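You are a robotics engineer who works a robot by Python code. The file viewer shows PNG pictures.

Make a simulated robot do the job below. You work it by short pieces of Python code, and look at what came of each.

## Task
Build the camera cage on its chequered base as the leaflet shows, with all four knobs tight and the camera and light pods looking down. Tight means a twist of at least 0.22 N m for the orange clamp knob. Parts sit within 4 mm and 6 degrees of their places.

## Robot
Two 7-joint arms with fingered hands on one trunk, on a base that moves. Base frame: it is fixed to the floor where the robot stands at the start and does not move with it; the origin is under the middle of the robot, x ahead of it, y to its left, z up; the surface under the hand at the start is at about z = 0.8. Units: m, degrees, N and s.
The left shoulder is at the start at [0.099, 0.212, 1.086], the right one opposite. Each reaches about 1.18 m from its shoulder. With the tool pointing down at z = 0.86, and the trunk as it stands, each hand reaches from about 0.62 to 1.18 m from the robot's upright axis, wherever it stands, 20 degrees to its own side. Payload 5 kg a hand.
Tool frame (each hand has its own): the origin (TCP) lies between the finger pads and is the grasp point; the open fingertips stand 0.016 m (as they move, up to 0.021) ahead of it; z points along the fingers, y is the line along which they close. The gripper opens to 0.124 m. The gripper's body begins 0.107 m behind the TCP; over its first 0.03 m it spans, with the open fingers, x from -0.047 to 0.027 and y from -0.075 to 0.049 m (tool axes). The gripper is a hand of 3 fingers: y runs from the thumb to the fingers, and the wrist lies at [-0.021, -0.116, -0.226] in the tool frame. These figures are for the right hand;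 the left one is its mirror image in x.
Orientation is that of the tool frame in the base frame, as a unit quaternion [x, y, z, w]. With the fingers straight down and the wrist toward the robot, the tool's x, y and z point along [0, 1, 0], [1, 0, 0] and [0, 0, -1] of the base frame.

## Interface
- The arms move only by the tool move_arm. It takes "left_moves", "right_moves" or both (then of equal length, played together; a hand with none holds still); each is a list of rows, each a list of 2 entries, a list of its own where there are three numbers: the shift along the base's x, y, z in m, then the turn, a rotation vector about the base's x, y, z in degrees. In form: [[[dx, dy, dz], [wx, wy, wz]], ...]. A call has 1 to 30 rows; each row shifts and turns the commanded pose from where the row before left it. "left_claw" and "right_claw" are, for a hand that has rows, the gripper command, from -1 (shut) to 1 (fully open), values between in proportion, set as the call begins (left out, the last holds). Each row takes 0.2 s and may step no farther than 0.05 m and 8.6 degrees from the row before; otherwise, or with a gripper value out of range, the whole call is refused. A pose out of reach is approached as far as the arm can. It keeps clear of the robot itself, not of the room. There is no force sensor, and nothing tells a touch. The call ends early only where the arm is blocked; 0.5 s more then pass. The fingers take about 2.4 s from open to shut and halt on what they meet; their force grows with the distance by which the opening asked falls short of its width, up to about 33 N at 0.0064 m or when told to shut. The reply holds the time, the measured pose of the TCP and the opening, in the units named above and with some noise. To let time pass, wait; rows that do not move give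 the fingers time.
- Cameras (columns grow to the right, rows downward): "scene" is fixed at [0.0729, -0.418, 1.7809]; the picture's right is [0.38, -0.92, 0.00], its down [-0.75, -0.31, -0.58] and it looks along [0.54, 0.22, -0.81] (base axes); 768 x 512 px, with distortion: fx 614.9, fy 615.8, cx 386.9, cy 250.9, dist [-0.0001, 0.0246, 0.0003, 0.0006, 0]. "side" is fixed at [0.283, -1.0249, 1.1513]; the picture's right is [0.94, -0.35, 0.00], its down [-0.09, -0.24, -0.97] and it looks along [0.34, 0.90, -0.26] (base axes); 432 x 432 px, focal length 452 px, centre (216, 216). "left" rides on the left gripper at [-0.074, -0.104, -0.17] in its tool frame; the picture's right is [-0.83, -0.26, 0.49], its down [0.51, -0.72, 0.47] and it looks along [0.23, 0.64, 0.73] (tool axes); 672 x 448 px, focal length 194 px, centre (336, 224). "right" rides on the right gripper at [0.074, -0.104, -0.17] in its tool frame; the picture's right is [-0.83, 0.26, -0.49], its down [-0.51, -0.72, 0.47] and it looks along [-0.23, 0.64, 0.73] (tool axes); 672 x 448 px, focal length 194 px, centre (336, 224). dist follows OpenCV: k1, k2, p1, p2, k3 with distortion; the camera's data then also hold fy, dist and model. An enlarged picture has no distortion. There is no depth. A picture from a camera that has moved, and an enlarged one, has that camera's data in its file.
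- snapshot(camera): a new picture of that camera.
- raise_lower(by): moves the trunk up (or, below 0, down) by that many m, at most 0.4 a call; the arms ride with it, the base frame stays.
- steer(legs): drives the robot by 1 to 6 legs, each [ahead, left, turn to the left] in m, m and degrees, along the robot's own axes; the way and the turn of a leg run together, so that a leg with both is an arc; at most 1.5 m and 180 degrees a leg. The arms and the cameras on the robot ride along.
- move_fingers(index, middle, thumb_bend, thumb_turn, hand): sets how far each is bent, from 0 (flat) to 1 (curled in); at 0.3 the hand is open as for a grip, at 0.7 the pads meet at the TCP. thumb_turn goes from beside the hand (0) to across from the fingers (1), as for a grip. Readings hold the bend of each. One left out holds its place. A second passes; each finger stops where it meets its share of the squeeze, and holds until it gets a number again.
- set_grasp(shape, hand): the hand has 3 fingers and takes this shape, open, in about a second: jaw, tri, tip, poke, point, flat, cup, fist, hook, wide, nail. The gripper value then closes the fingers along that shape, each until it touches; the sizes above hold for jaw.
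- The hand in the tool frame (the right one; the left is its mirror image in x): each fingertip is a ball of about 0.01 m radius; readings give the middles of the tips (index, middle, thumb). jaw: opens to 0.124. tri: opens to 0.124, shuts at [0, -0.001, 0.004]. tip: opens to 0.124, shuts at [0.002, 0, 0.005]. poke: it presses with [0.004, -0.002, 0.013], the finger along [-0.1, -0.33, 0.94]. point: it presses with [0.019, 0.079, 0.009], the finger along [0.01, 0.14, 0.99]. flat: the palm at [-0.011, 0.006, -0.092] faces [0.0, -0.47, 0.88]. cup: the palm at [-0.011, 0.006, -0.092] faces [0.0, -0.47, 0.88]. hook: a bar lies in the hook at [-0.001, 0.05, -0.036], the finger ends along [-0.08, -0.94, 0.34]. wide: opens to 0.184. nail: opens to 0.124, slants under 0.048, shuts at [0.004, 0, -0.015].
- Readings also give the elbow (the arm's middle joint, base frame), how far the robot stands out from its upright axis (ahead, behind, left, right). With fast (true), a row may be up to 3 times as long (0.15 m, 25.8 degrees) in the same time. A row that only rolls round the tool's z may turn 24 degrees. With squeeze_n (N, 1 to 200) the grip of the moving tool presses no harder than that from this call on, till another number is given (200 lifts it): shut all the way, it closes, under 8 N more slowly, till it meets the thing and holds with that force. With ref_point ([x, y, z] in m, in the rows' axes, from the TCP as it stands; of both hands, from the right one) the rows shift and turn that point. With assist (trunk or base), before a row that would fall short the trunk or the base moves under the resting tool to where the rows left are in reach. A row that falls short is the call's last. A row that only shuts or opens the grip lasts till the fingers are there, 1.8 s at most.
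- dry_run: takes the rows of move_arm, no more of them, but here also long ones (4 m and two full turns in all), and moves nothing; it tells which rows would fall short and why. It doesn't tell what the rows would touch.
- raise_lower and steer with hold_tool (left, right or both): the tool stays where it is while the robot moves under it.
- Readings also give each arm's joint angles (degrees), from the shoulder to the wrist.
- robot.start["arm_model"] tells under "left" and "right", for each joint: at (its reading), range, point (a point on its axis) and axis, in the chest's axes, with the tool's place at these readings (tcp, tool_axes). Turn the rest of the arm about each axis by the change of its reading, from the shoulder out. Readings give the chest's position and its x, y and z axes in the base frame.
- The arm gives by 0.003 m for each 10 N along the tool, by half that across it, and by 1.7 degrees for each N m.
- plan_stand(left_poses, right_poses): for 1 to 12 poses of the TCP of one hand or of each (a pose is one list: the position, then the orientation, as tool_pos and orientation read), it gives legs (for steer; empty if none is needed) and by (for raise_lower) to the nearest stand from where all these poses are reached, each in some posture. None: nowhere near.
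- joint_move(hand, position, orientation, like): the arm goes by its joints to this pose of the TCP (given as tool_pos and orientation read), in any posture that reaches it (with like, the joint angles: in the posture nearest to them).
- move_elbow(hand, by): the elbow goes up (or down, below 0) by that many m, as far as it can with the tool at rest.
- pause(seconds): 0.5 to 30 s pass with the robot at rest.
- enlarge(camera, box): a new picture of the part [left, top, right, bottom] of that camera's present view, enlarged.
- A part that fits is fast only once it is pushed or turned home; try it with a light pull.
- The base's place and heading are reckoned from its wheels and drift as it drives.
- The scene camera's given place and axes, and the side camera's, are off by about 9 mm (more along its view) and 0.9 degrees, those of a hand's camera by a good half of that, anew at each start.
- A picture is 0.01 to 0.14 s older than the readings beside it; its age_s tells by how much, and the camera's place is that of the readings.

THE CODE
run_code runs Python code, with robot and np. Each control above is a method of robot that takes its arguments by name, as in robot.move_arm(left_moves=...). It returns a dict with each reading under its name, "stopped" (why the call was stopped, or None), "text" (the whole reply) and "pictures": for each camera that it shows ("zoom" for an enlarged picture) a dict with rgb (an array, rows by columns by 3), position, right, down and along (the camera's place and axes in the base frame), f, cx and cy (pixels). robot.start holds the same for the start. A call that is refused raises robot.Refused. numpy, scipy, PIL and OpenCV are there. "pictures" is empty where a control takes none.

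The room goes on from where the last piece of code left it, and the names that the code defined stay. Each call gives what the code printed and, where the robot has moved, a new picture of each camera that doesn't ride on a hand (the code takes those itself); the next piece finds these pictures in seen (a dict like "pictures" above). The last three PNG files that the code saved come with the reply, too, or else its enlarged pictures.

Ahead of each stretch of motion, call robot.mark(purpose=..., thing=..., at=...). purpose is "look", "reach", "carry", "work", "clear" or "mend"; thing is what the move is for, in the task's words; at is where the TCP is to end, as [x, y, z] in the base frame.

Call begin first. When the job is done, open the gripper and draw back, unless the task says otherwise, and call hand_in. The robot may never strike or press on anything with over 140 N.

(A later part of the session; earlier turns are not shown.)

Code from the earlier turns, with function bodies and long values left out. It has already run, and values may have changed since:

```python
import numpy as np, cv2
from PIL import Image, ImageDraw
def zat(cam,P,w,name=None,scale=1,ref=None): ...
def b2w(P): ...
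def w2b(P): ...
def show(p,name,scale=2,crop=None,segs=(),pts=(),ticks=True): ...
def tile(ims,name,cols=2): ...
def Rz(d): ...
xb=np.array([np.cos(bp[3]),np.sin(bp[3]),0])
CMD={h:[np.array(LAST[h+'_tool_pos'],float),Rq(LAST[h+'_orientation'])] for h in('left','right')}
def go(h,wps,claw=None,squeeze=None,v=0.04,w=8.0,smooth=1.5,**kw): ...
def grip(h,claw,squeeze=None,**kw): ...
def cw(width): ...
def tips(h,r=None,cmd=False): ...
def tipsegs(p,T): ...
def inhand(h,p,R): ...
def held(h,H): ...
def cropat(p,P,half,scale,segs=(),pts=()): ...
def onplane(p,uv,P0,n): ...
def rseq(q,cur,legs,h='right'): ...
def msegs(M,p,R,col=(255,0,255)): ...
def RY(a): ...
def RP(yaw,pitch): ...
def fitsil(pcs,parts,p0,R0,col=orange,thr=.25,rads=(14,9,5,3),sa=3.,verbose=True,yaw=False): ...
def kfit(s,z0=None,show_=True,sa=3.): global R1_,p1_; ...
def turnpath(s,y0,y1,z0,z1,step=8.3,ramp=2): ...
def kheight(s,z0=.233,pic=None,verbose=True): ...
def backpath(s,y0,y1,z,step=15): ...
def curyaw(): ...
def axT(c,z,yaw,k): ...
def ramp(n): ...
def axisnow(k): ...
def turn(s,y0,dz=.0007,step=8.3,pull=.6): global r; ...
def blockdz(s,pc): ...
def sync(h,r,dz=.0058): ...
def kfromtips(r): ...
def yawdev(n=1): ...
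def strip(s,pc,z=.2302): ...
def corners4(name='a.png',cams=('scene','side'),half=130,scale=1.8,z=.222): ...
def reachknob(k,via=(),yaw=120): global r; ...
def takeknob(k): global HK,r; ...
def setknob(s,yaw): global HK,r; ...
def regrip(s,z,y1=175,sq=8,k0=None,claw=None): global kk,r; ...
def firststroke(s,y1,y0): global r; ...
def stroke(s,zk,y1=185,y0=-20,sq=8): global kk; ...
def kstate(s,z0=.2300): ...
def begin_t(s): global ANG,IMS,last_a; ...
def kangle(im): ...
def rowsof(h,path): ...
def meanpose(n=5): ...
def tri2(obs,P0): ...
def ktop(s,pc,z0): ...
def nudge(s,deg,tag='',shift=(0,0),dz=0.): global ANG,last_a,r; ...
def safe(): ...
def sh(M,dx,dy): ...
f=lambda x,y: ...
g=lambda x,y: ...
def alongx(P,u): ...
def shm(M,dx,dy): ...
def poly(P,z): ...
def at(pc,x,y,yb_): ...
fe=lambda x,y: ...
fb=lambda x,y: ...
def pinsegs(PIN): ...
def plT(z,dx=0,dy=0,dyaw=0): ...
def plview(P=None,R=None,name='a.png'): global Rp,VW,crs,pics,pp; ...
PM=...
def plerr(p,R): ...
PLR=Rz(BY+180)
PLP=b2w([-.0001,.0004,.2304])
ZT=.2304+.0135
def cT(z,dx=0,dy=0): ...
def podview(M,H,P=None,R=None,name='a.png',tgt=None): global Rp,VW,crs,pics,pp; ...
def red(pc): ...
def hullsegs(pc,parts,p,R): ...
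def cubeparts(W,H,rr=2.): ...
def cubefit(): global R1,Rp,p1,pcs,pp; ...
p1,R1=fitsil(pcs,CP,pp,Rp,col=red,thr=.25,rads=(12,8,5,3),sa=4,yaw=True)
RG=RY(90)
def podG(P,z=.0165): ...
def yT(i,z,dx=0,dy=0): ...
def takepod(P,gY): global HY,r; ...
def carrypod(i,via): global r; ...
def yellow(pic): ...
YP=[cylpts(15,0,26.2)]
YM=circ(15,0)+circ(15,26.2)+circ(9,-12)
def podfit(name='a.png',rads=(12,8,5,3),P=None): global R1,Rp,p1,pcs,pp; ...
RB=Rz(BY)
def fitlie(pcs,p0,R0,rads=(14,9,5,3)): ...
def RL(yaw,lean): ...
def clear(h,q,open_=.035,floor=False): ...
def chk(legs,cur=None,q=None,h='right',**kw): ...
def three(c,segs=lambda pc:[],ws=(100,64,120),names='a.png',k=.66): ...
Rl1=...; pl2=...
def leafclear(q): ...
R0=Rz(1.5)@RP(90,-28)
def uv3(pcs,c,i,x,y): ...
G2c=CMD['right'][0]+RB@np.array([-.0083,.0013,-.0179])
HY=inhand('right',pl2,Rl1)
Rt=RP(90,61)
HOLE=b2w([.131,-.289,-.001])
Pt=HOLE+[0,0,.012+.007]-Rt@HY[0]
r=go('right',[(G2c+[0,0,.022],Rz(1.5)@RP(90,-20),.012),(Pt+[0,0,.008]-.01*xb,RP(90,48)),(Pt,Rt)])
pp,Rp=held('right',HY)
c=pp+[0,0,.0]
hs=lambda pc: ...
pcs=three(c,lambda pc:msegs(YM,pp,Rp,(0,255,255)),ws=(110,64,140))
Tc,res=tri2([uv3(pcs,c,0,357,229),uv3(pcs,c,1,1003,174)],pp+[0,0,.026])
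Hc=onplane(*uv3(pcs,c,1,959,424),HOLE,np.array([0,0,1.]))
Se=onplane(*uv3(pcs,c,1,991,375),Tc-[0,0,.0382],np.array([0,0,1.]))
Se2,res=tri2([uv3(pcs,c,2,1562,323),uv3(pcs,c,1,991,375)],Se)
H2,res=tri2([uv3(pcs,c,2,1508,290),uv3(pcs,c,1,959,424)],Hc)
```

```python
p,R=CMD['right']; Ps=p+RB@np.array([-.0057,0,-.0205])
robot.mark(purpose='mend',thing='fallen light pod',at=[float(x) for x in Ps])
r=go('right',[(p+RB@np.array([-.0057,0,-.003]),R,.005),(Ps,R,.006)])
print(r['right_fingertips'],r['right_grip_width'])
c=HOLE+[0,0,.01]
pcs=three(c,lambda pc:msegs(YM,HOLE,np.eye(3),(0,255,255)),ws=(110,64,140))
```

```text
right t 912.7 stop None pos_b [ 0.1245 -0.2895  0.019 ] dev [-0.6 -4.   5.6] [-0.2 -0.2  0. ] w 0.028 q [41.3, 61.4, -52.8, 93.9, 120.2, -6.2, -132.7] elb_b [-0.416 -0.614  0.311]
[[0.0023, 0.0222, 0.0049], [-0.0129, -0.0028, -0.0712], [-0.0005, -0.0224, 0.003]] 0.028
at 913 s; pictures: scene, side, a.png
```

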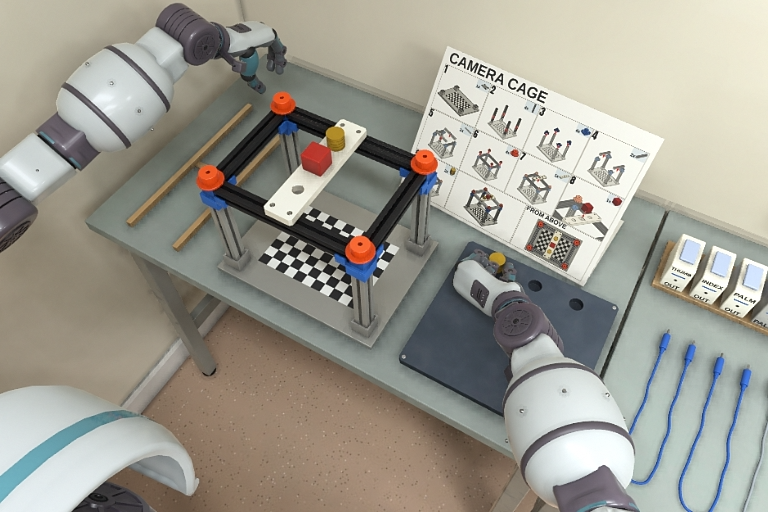

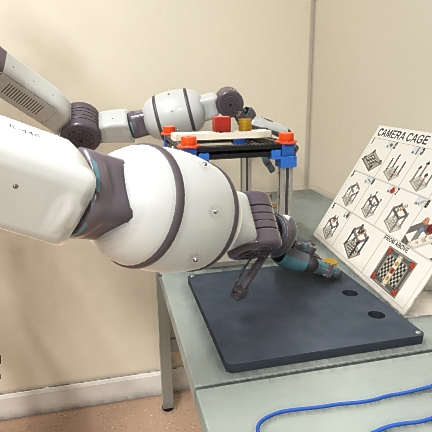

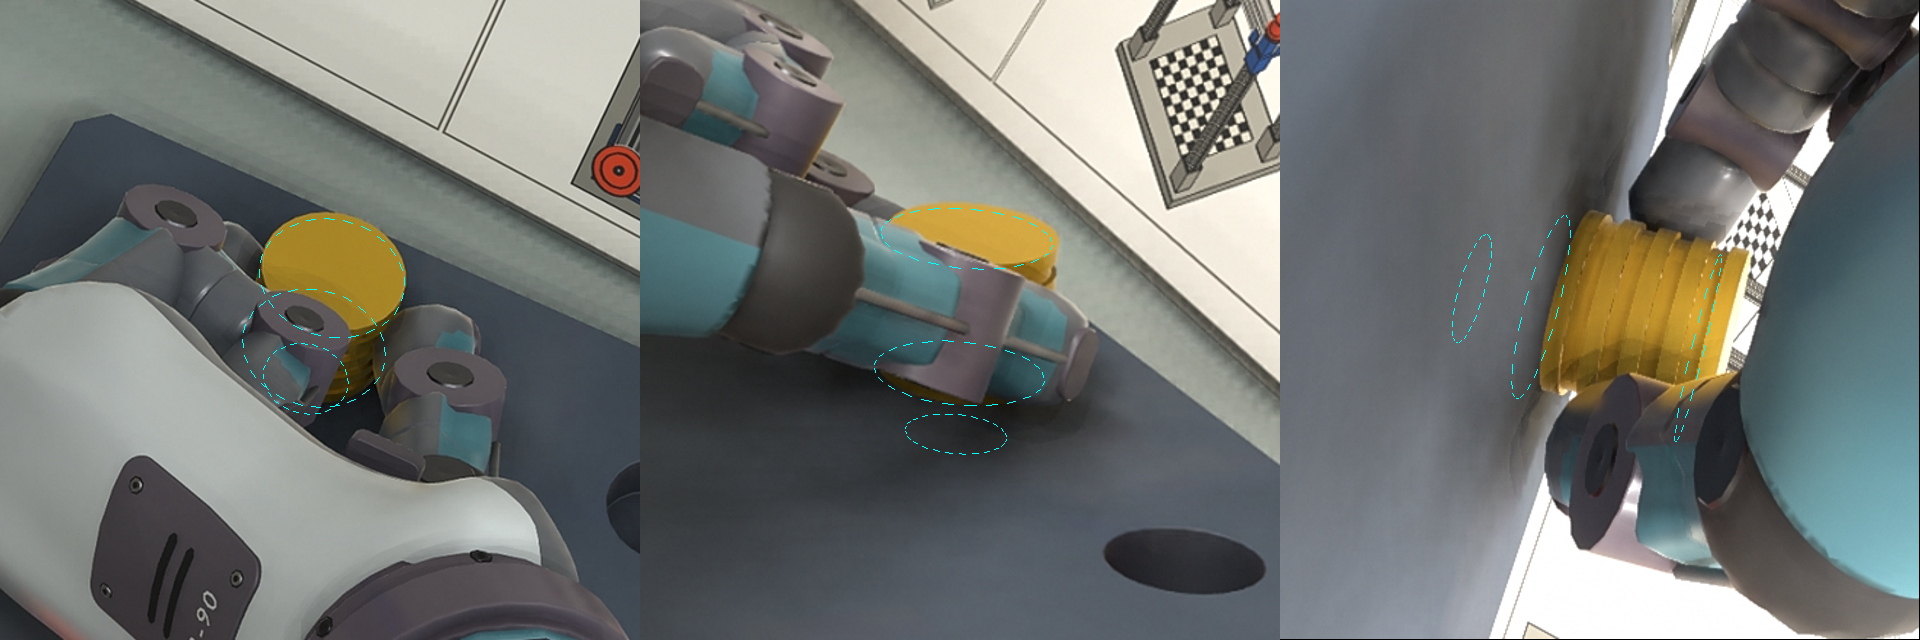

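```python
p,R=CMD['right']; Hv=b2w([.130,-.287,.056])
robot.mark(purpose='mend',thing='fallen light pod',at=[float(x) for x in Hv])
r=go('right',[(p+[0,0,.001],R,.004,3),(p+[0,0,.03]-.004*xb,RP(90,48),.015),(Hv,RG)],claw=cw(.054))
r=robot.set_grasp(shape='tri',hand='right'); LAST=r
print(r['right_fingertips'],r['right_bend'],r['right_grip_width'])
pcs=[zat('scene',HOLE+[0,0,.01],128),zat('side',HOLE+[0,0,.01],72)]
P1,R1=fitsil(pcs,YP,HOLE,np.eye(3),col=yellow,thr=.16,rads=(12,8,5,3),sa=1)
c=HOLE+[0,0,.025]; Tp=tips('right',cmd=True)
pcs=three(c,lambda pc:msegs(YM,P1,R1,(0,255,255))+tipsegs(pc,Tp),ws=(160,100,240))
```

```text
right t 917.0 stop None pos_b [ 0.1289 -0.2881  0.0611] dev [-1.2 -0.9  5.1] [-0.1 -0.3  0.1] w 0.0549 q [85.6, 51.8, -88.5, 67.5, 122.4, -61.7, -82.0] elb_b [-0.253 -0.54   0.423]
[[0.0112, 0.068, 0.0057], [-0.0122, 0.0637, 0.0057], [-0.0009, -0.0721, 0.0014]] [0.31, 0.35, 0.28, 1.0] 0.1166
at [ 0.1314 -0.2891 -0.0012] shift [ 0.4 -0.1 -0.2] tilt_b [0.1 0.1] n [np.int64(58), np.int64(34)] med 0.4
at 920 s; pictures: scene, side, a.png
```

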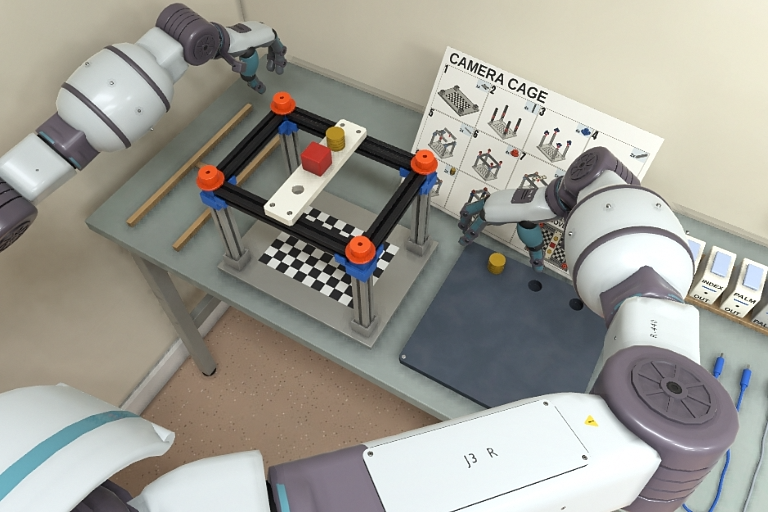

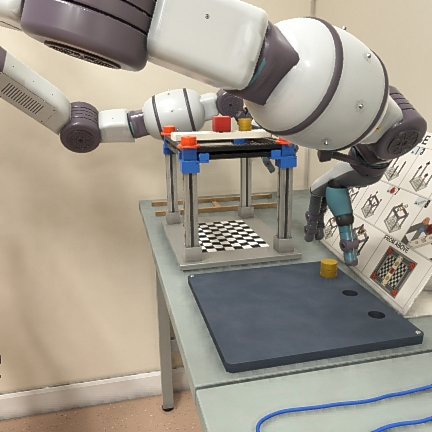

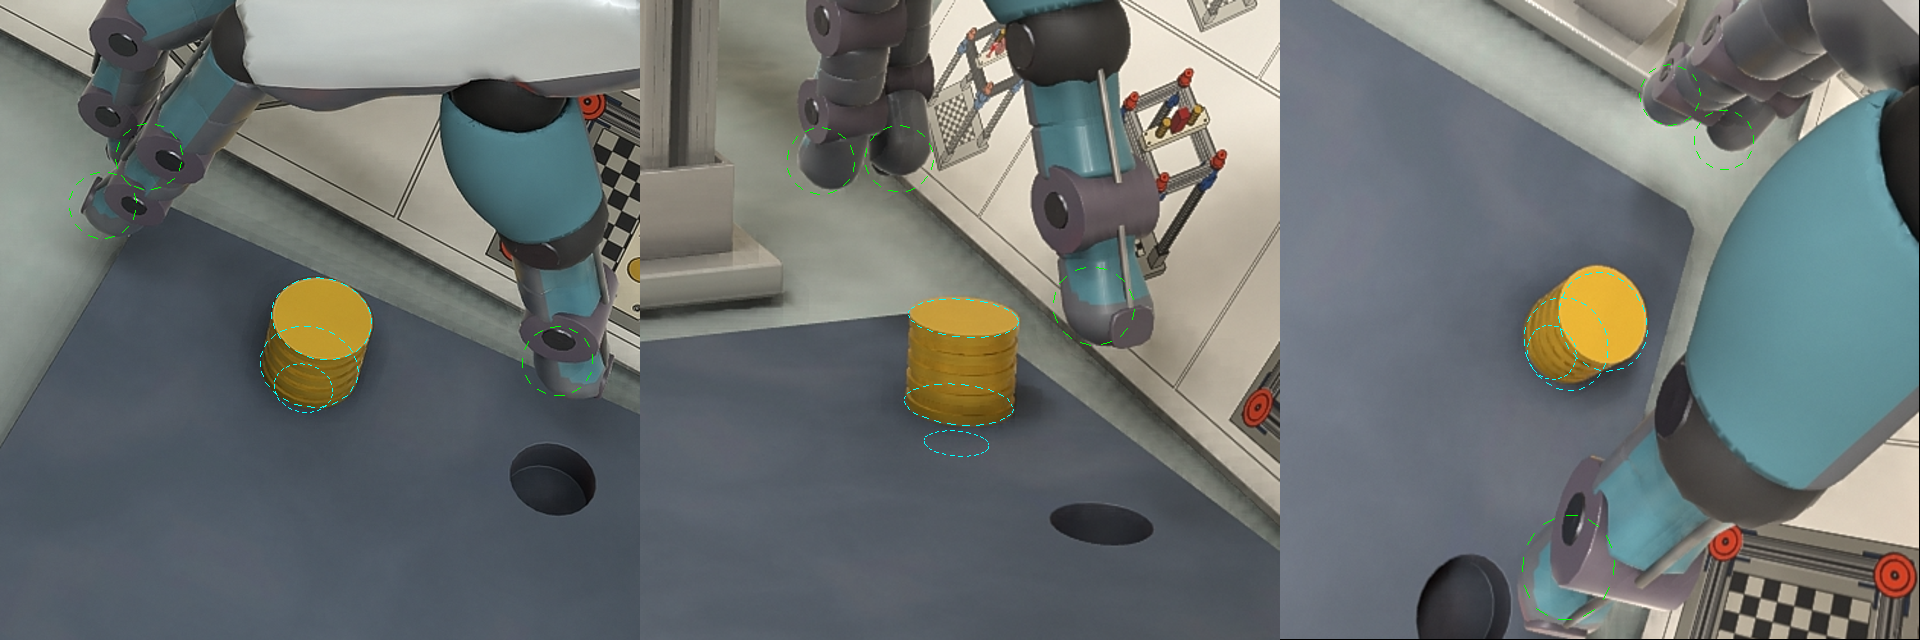

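```python
Gp=b2w([.1303,-.2866,.0155])
robot.mark(purpose='reach',thing='light pod',at=[float(x) for x in Gp])
r=go('right',[(Gp+[0,0,.012],RG,.008),(Gp,RG,.006)],claw=cw(.044))
print(r['right_fingertips'],r['right_bend'],r['right_grip_width'])
c=HOLE+[0,0,.015]; Tp=tips('right',cmd=True)
pcs=three(c,lambda pc:msegs(YM,P1,R1,(0,255,255))+tipsegs(pc,Tp),ws=(110,64,160))
```

```text
right t 922.5 stop None pos_b [ 0.1294 -0.289   0.0207] dev [-1.2 -2.3  5.2] [-0.  -0.3  0.1] w 0.0447 q [82.1, 49.7, -87.2, 63.8, 122.4, -60.7, -85.1] elb_b [-0.243 -0.529  0.401]
[[0.0116, 0.0312, 0.0052], [-0.0118, 0.0314, 0.0058], [0.0002, -0.0327, 0.0033]] [0.56, 0.56, 0.55, 1.0] 0.0447
at 922 s; pictures: scene, side, a.png
```

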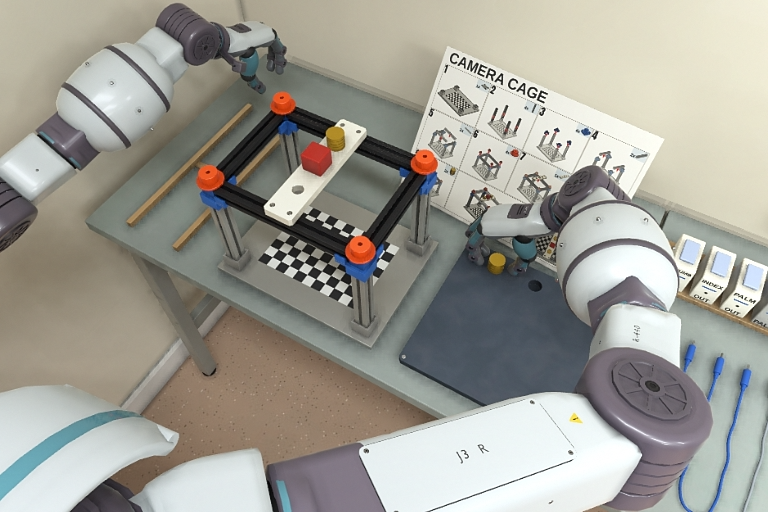

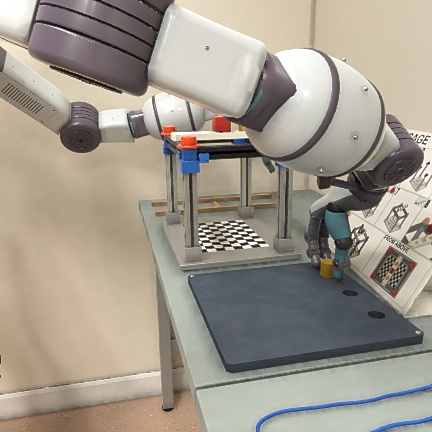

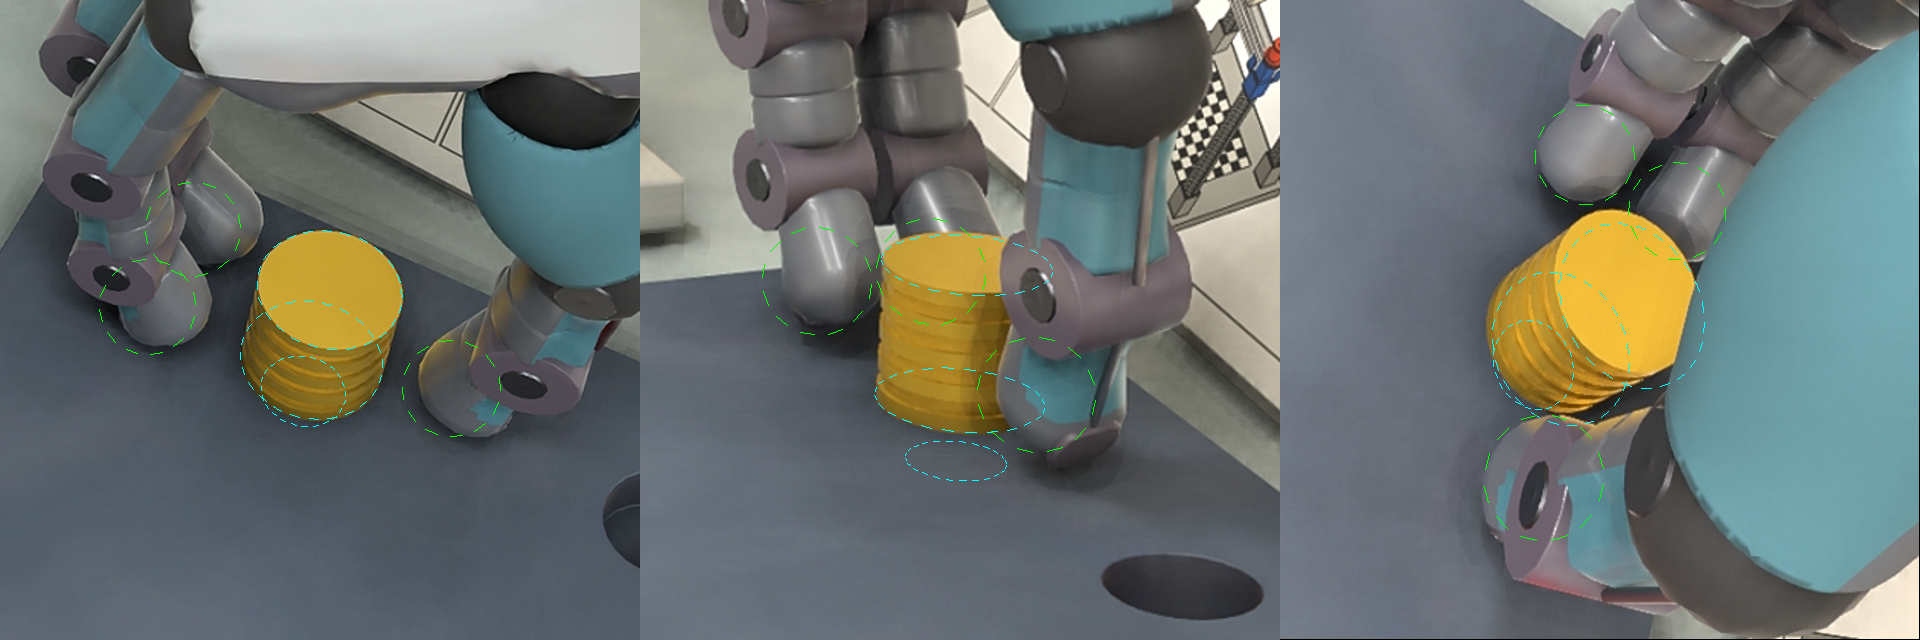

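```python
robot.mark(purpose='carry',thing='light pod',at=[float(x) for x in b2w([-.055,0,ZT+.035])])
r=grip('right',cw(.016),squeeze=12)
print(r['right_fingertips'],r['right_grip_width'])
HY=inhand('right',P1,np.eye(3))
r=go('right',[(Gp+[0,0,.015],RG,.007),(Gp+[0,0,.04],RG,.015)])
print(r['right_fingertips'],r['right_grip_width'])
podfit()
HY=inhand('right',p1,R1)
tp=yT(-1,ZT+.018)
lg=[(b2w([.10,-.275,.20]),RG),(b2w([.06,-.235,.30]),RG),(b2w([-.01,-.13,.315]),RG),(tp[0]+[0,-.02,.028],tp[1]),tp]
chk([('carry',lg)],open_=.022)
rseq(np.radians(LAST['right_joint angles']),CMD['right'],[('carry',lg)])
```

```text
right t 923.7 stop None pos_b [ 0.1294 -0.2893  0.0208] dev [-1.2 -2.6  5.3] [-0.  -0.3  0.1] w 0.0231 q [82.1, 49.7, -87.2, 63.8, 122.4, -60.7, -85.1] elb_b [-0.248 -0.529  0.399]
[[0.0117, 0.0207, 0.0053], [-0.0119, 0.0184, 0.005], [0.0001, -0.0204, 0.0027]] 0.0231
right t 925.3 stop None pos_b [ 0.1298 -0.2892  0.0599] dev [-0.8 -2.5  4.4] [-0.  -0.3  0.1] w 0.0218 q [85.2, 51.8, -87.8, 67.6, 122.0, -61.8, -81.9] elb_b [-0.252 -0.544  0.422]
[[0.0113, 0.0193, 0.0056], [-0.0132, 0.0182, 0.0049], [0.0, -0.0218, 0.002]] 0.0218
at [ 0.1299 -0.2895  0.0388] shift [-1.6 -0.4  0. ] tilt_b [2.1 3.4] n [np.int64(47), np.int64(21)] med 0.36
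spigot end [ 129.4 -290.2   26.8]
carry 16 min clear 0.009 fing-top at row 15 end 0.009 fing-top marg 30
   carry marg 30 err 0.000 [103  50 -91 113 102 -50 -26] elb [ 0.37 -0.56  1.33] los cam 0.030 | palm 0.099
at 925 s; pictures: scene, side, a.png
```

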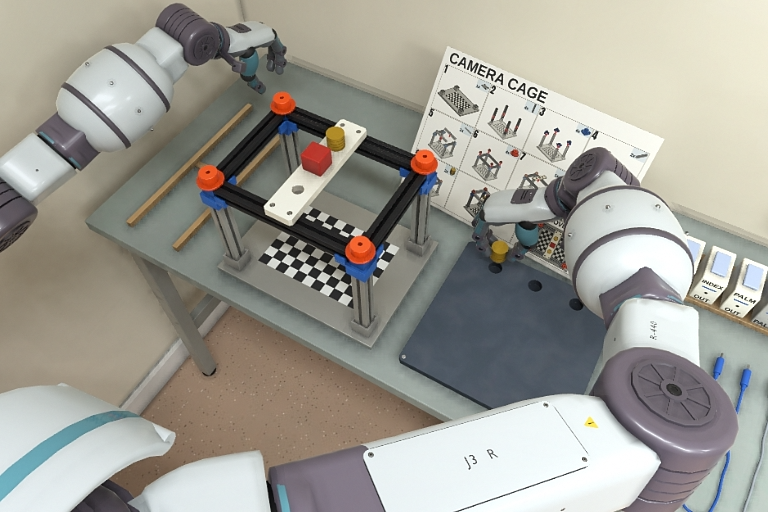

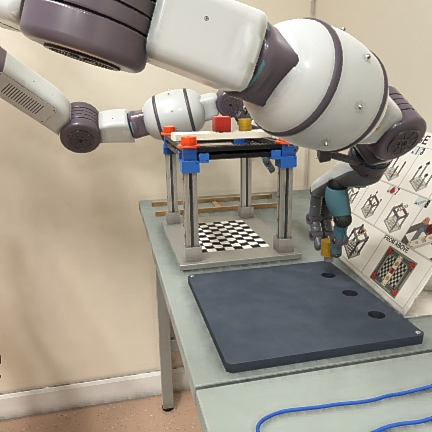

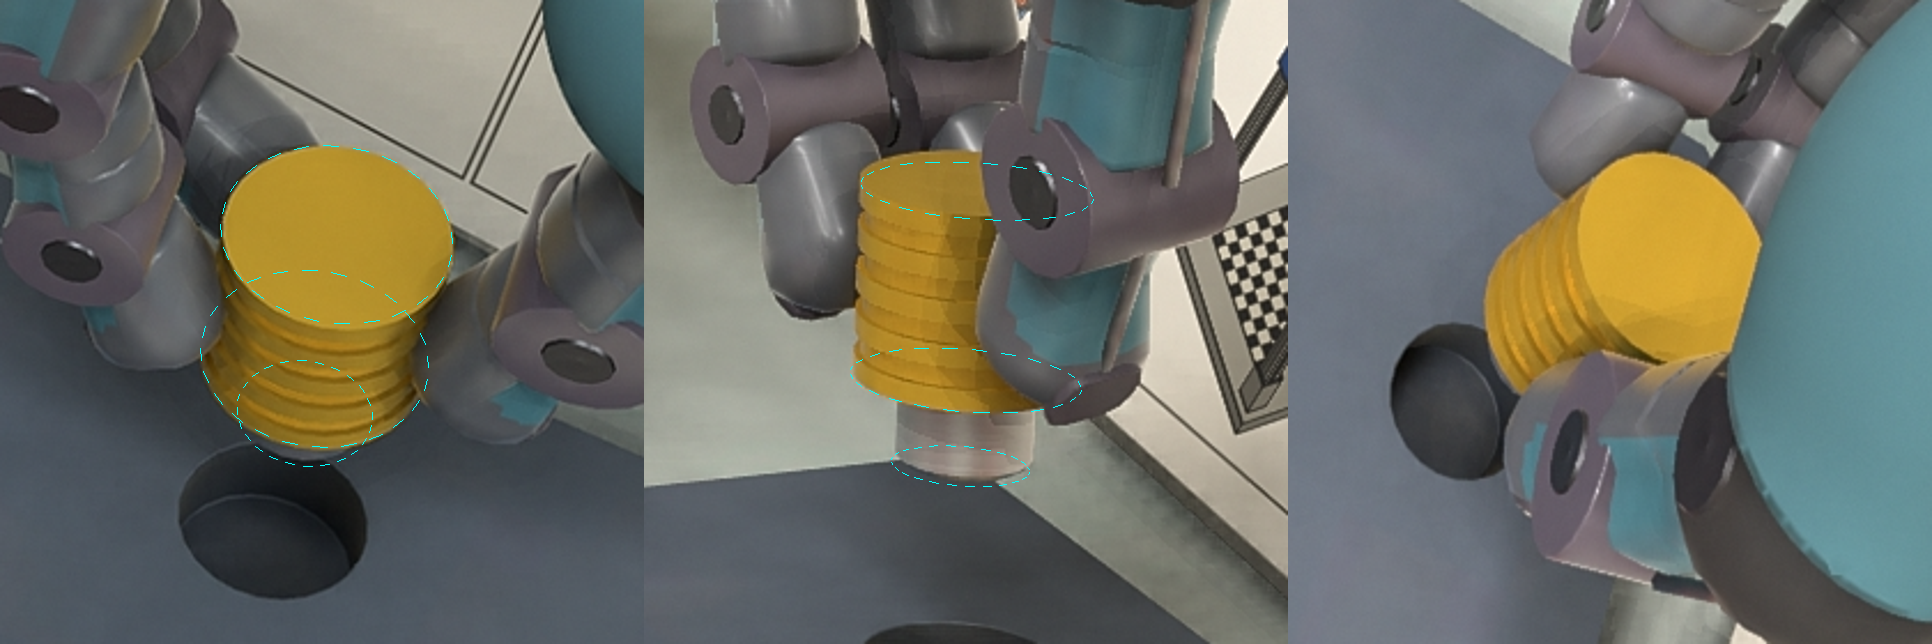

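```python
HY=inhand('right',b2w([.1306,-.289,.039]),np.eye(3))
tp=yT(-1,ZT+.019)
lg=[(b2w([.10,-.275,.20]),RG),(b2w([.055,-.235,.30]),RG),(b2w([-.02,-.13,.315]),RG),(tp[0]+RB@[0,-.015,.026],tp[1]),(*tp,.012)]
robot.mark(purpose='carry',thing='light pod',at=[float(x) for x in yT(-1,ZT)[0]])
r=go('right',lg)
print(r['right_fingertips'],r['right_grip_width'])
podfit()
```

```text
right t 929.1 stop None pos_b [-0.0565  0.0007  0.2841] dev [-1.4 -2.   4.7] [-0.1 -0.2  0.1] w 0.0208 q [104.1, 48.9, -91.2, 112.1, 102.9, -54.0, -24.4] elb_b [-0.219 -0.52   0.525]
[[0.0113, 0.0193, 0.0056], [-0.0132, 0.0182, 0.0049], [0.0, -0.0218, 0.002]] 0.0208
at [-0.0547  0.0008  0.2636] shift [0.4 0.4 0.7] tilt_b [-0.   1.8] n [np.int64(32), np.int64(22)] med 0.45
spigot end [-54.7   0.4 251.6]
at 929 s; pictures: scene, side, a.png
```

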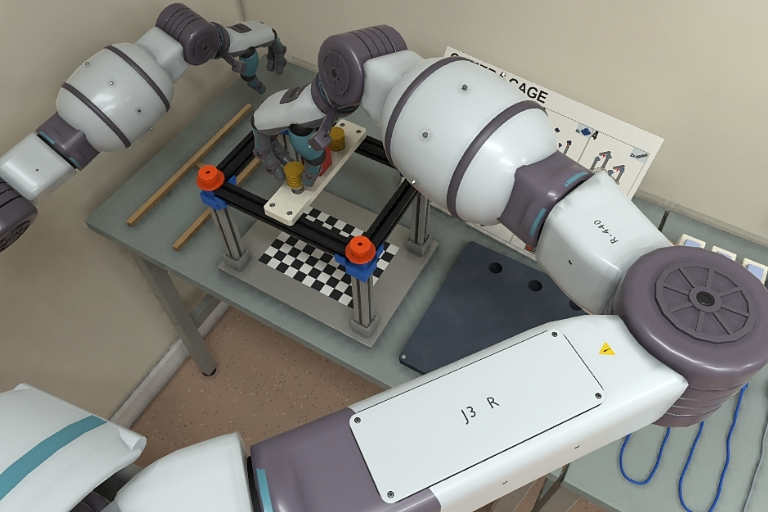

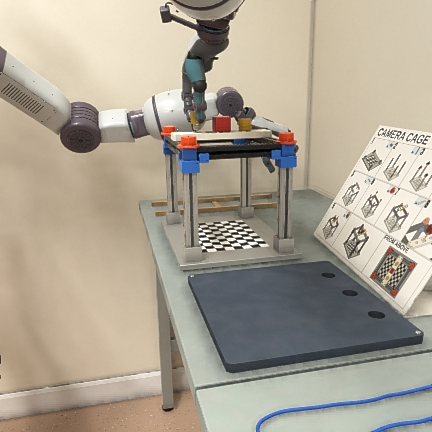

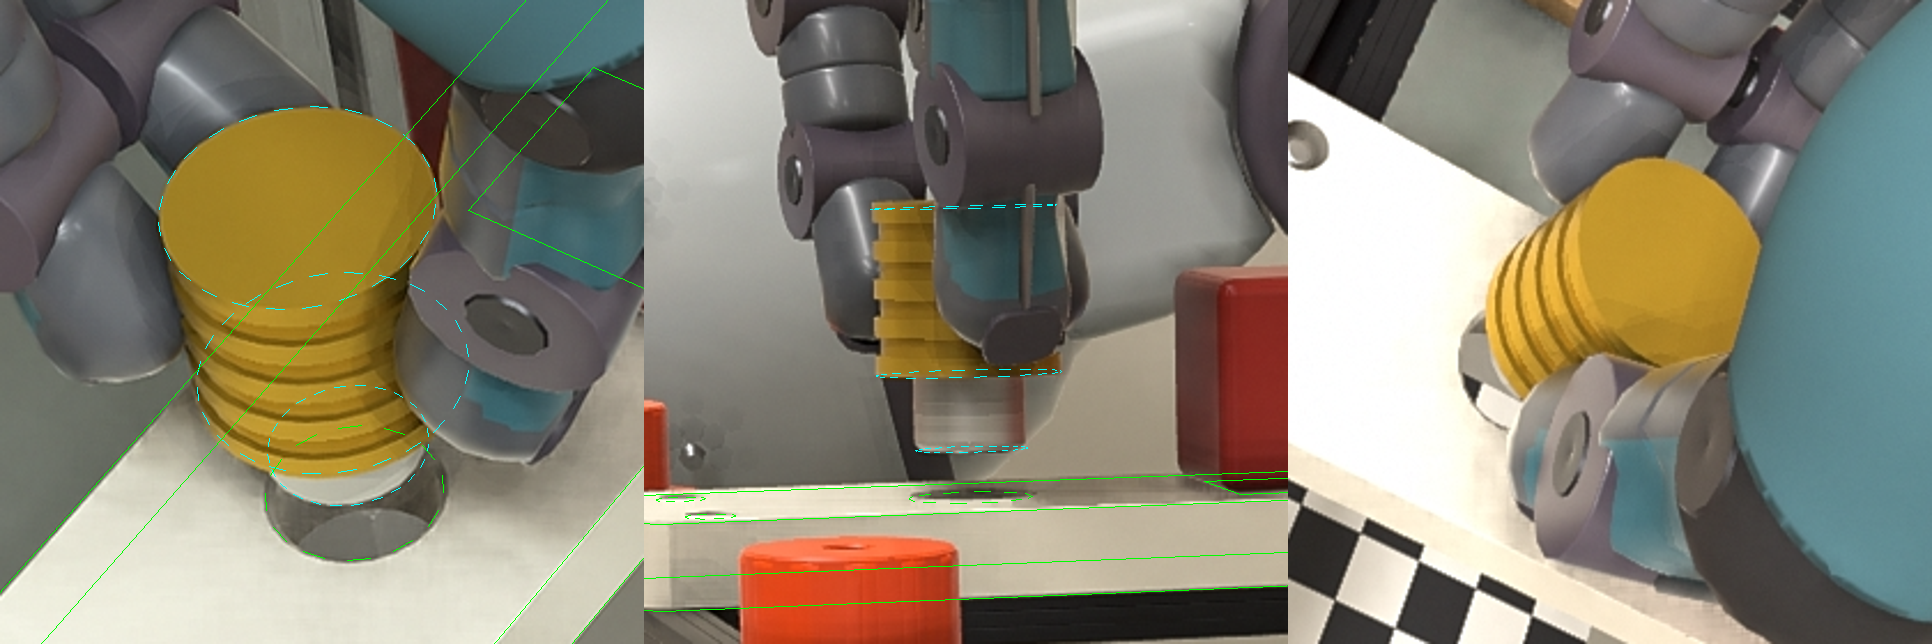

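```python
p,R=CMD['right']; pseat=p+RB@np.array([-.0003,0,-.0197])
robot.mark(purpose='work',thing='light pod',at=[float(x) for x in pseat-[0,0,.003]])
r=go('right',[(pseat+[0,0,.013],R,.005),(pseat-[0,0,.003],R,.003)])
podfit(P=b2w([-.0551,.0004,ZT]))
print(r['right_tool_pos'],r['right_grip_width'])
```

```text
right t 931.2 stop None pos_b [-0.0577  0.0007  0.2639] dev [-2.3 -1.8  7.2] [ 0.1 -0.2 -0.1] w 0.0208 q [103.0, 48.8, -92.4, 111.9, 101.9, -52.2, -25.1] elb_b [-0.216 -0.52   0.515]
at [-0.0547 -0.      0.2443] shift [ 0.4 -0.4  0.4] tilt_b [0.4 1.5] n [np.int64(42), np.int64(23)] med 0.47
spigot end [-54.8  -0.3 232.3]
[0.599, -0.0524, 1.0769] 0.0208
at 931 s; pictures: scene, side, a.png
```

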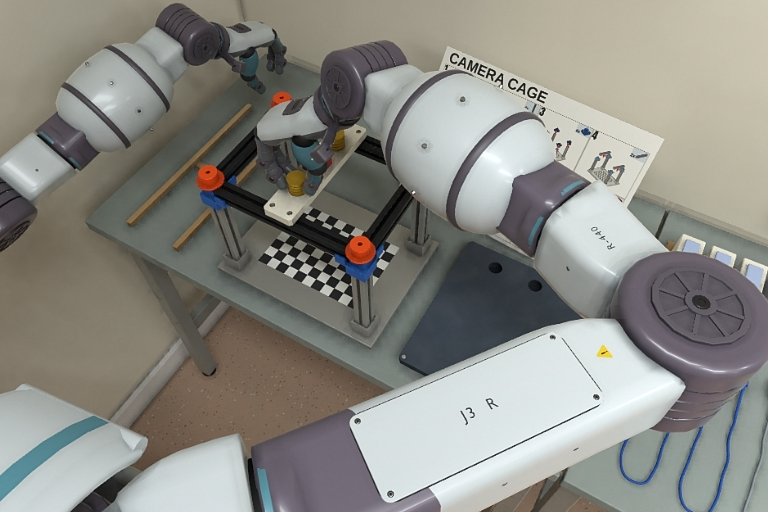

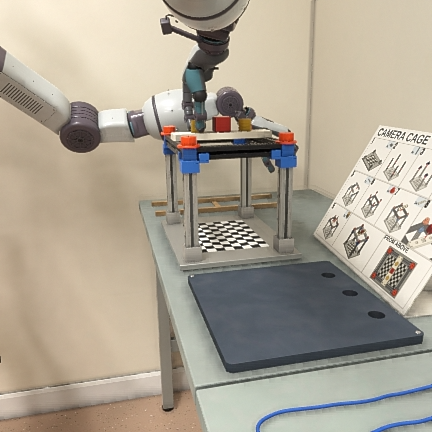

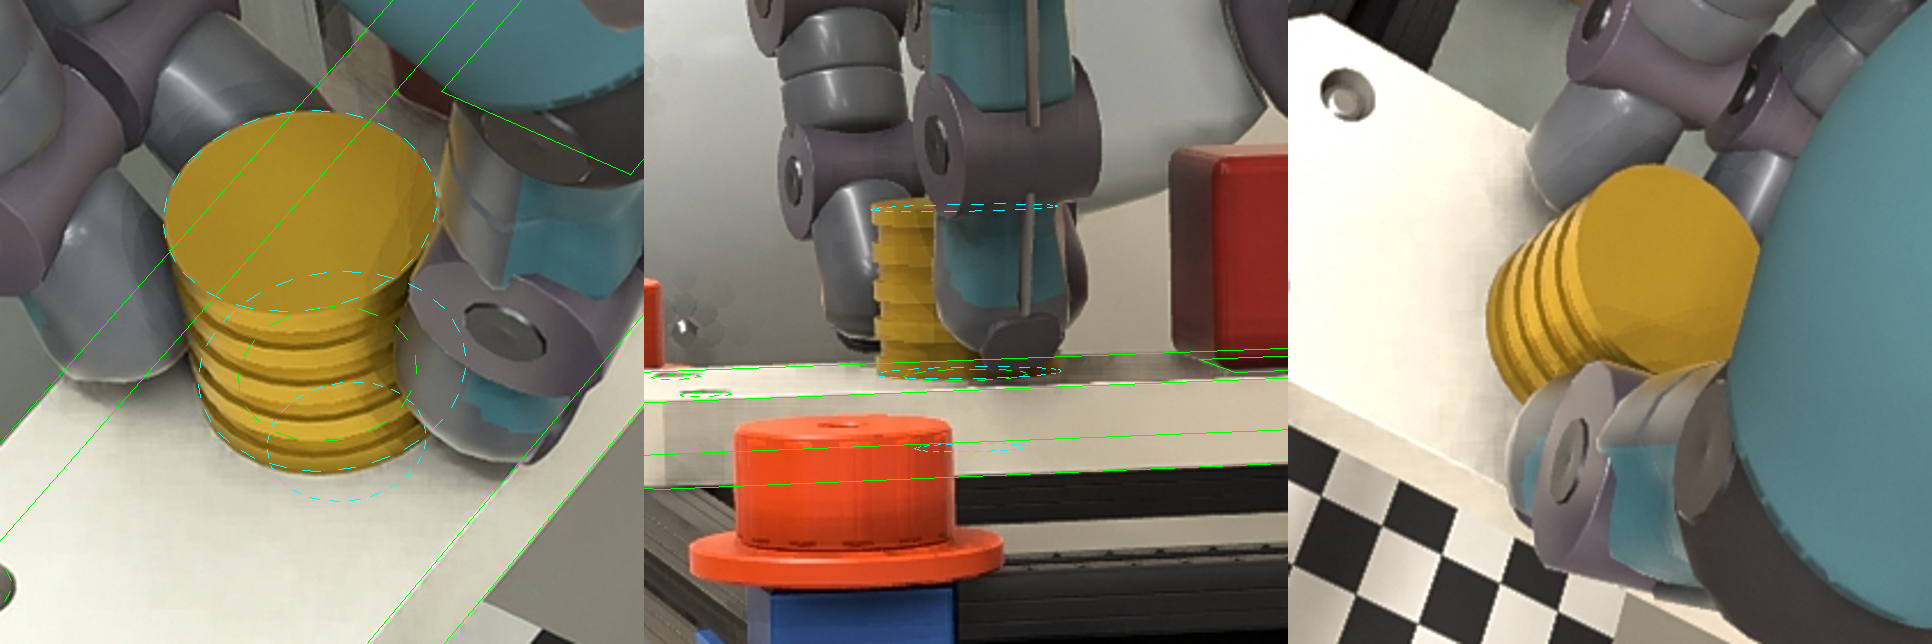

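```python
p,R=CMD['right']; E=b2w([-.04,-.36,.33])
robot.mark(purpose='clear',thing='light pod',at=[float(x) for x in E])
r=go('right',[(pseat+[0,0,.002],R,.003,4),(pseat+[0,0,.065],R,.025)],claw=cw(.048))
r=go('right',[(b2w([-.05,-.12,.345]),RY(80)),(E,RY(60))],claw=1)
a=zat('scene',b2w([0,0,.15]),400,'a.png',1.6); b=zat('side',b2w([0,0,.14]),190,'b.png',2.4)
print(r['right_tool_pos'],r['right_grip_width'])
```

```text
right t 934.5 stop None pos_b [-0.0544 -0.0014  0.3288] dev [ 0.7 -4.3  4.1] [-0.  -0.1 -0.1] w 0.0485 q [107.4, 49.0, -89.8, 112.1, 106.0, -56.7, -23.8] elb_b [-0.223 -0.519  0.542]
right t 937.4 stop None pos_b [-0.0391 -0.3635  0.3338] dev [ 0.5 -3.6  3.8] [-0.1 -0.2 -0. ] w 0.1209 q [103.7, 85.6, -84.8, 112.1, 108.8, -60.5, -30.3] elb_b [-0.466 -0.688  0.531]
[0.5721, -0.4161, 1.1468] 0.1209
at 937 s; pictures: scene, side, a.png, b.png
```

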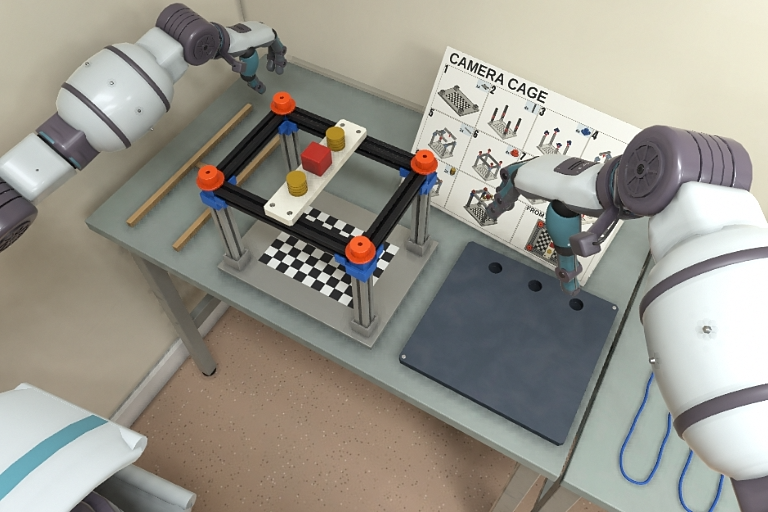

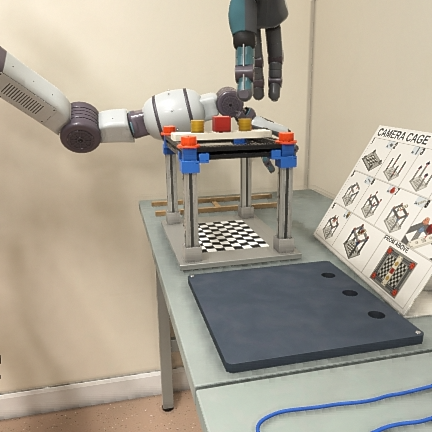

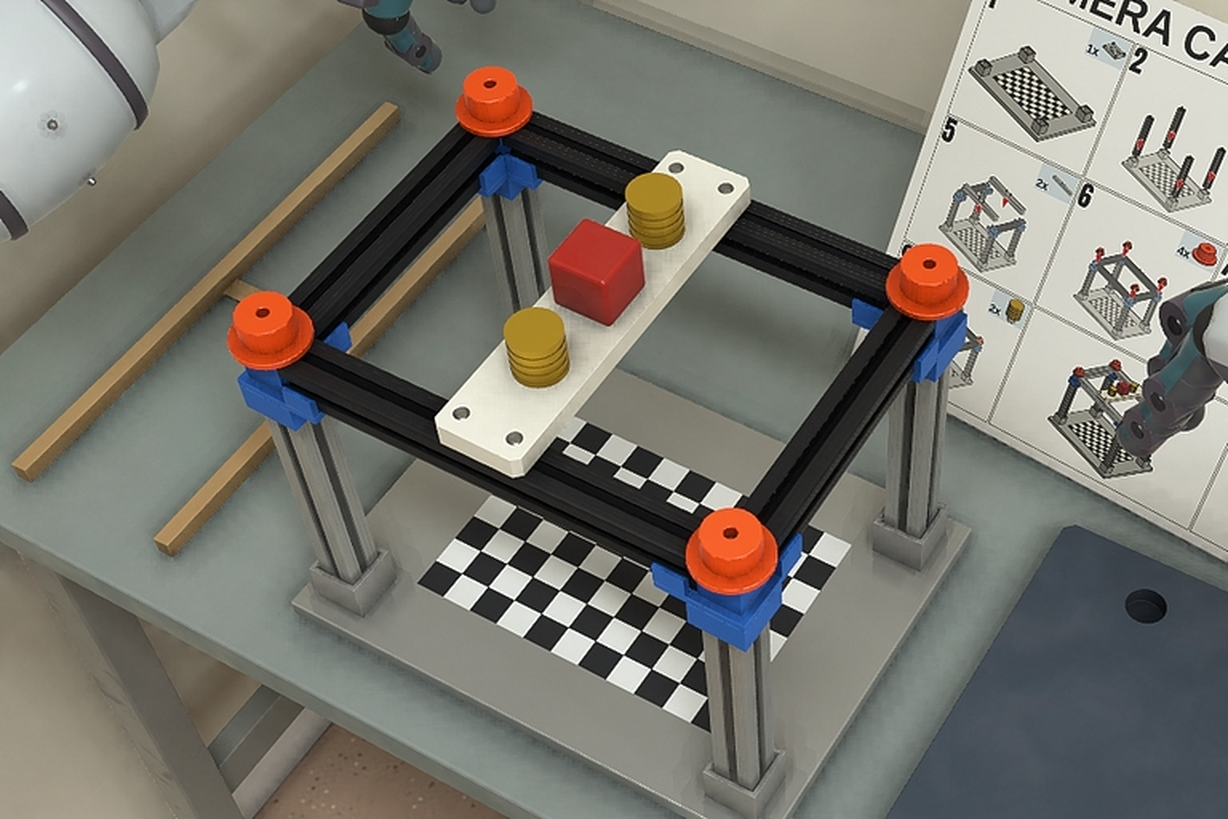

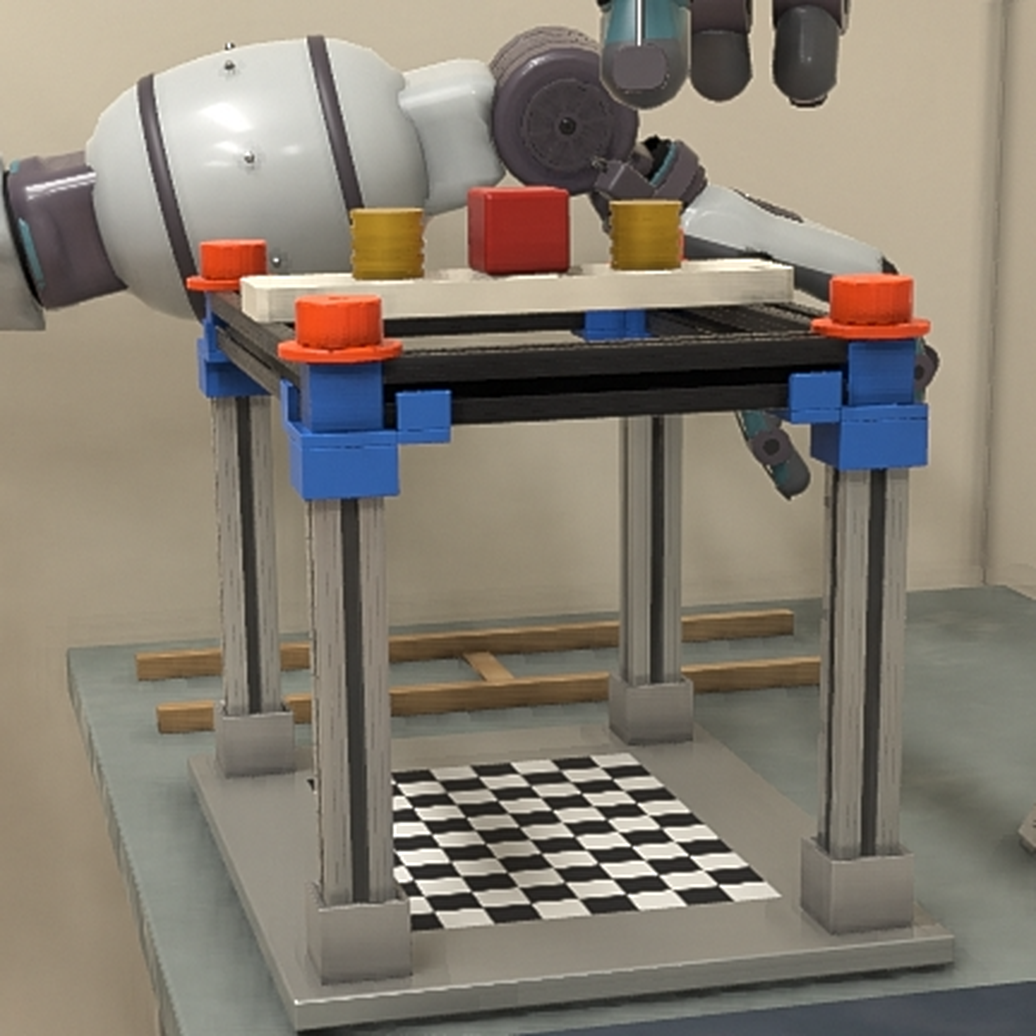

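```python
ims=[]
for i in(-1,1):
    P=b2w([i*.055,0,ZT]); pcs=[zat('scene',P+[0,0,.01],128),zat('side',P+[0,0,.01],72)]
    p_,R_=fitsil(pcs,YP,P,np.eye(3),col=yellow,thr=.16,rads=(10,6,3),sa=3)
C=b2w([0,0,ZT])
a=zat('scene',C,230); b=zat('side',C,130)
show(a,'a.png',1.3,segs=msegs(PM,PLP,PLR,(0,255,0)))
for sx in(-1,1):
    for sy in(-1,1):
        K=b2w([sx*.1,sy*.14,.22]); ims.append(cropat(zat('scene',K,128),K,200,1.1)[0])
for sx in(-1,1):
    for sy in(-1,1):
        K=b2w([sx*.1,sy*.14,.22]); ims.append(cropat(zat('side',K,72),K,160,1.375)[0])
tile(ims,'b.png',4)
s0=robot.start['pictures']['scene']['rgb']; s1=robot.snapshot(camera='scene')['pictures']['scene']['rgb']
Image.fromarray(np.hstack([s0,s1])).save('c.png')
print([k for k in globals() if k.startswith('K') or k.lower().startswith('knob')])
```

```text
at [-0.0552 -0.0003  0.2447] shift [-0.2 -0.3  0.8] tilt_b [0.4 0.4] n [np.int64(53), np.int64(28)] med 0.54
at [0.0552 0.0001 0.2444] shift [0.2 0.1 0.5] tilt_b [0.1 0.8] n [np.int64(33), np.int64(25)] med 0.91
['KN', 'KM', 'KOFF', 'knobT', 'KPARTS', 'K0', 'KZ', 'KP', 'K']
at 937 s; pictures: a.png, b.png, c.png
```

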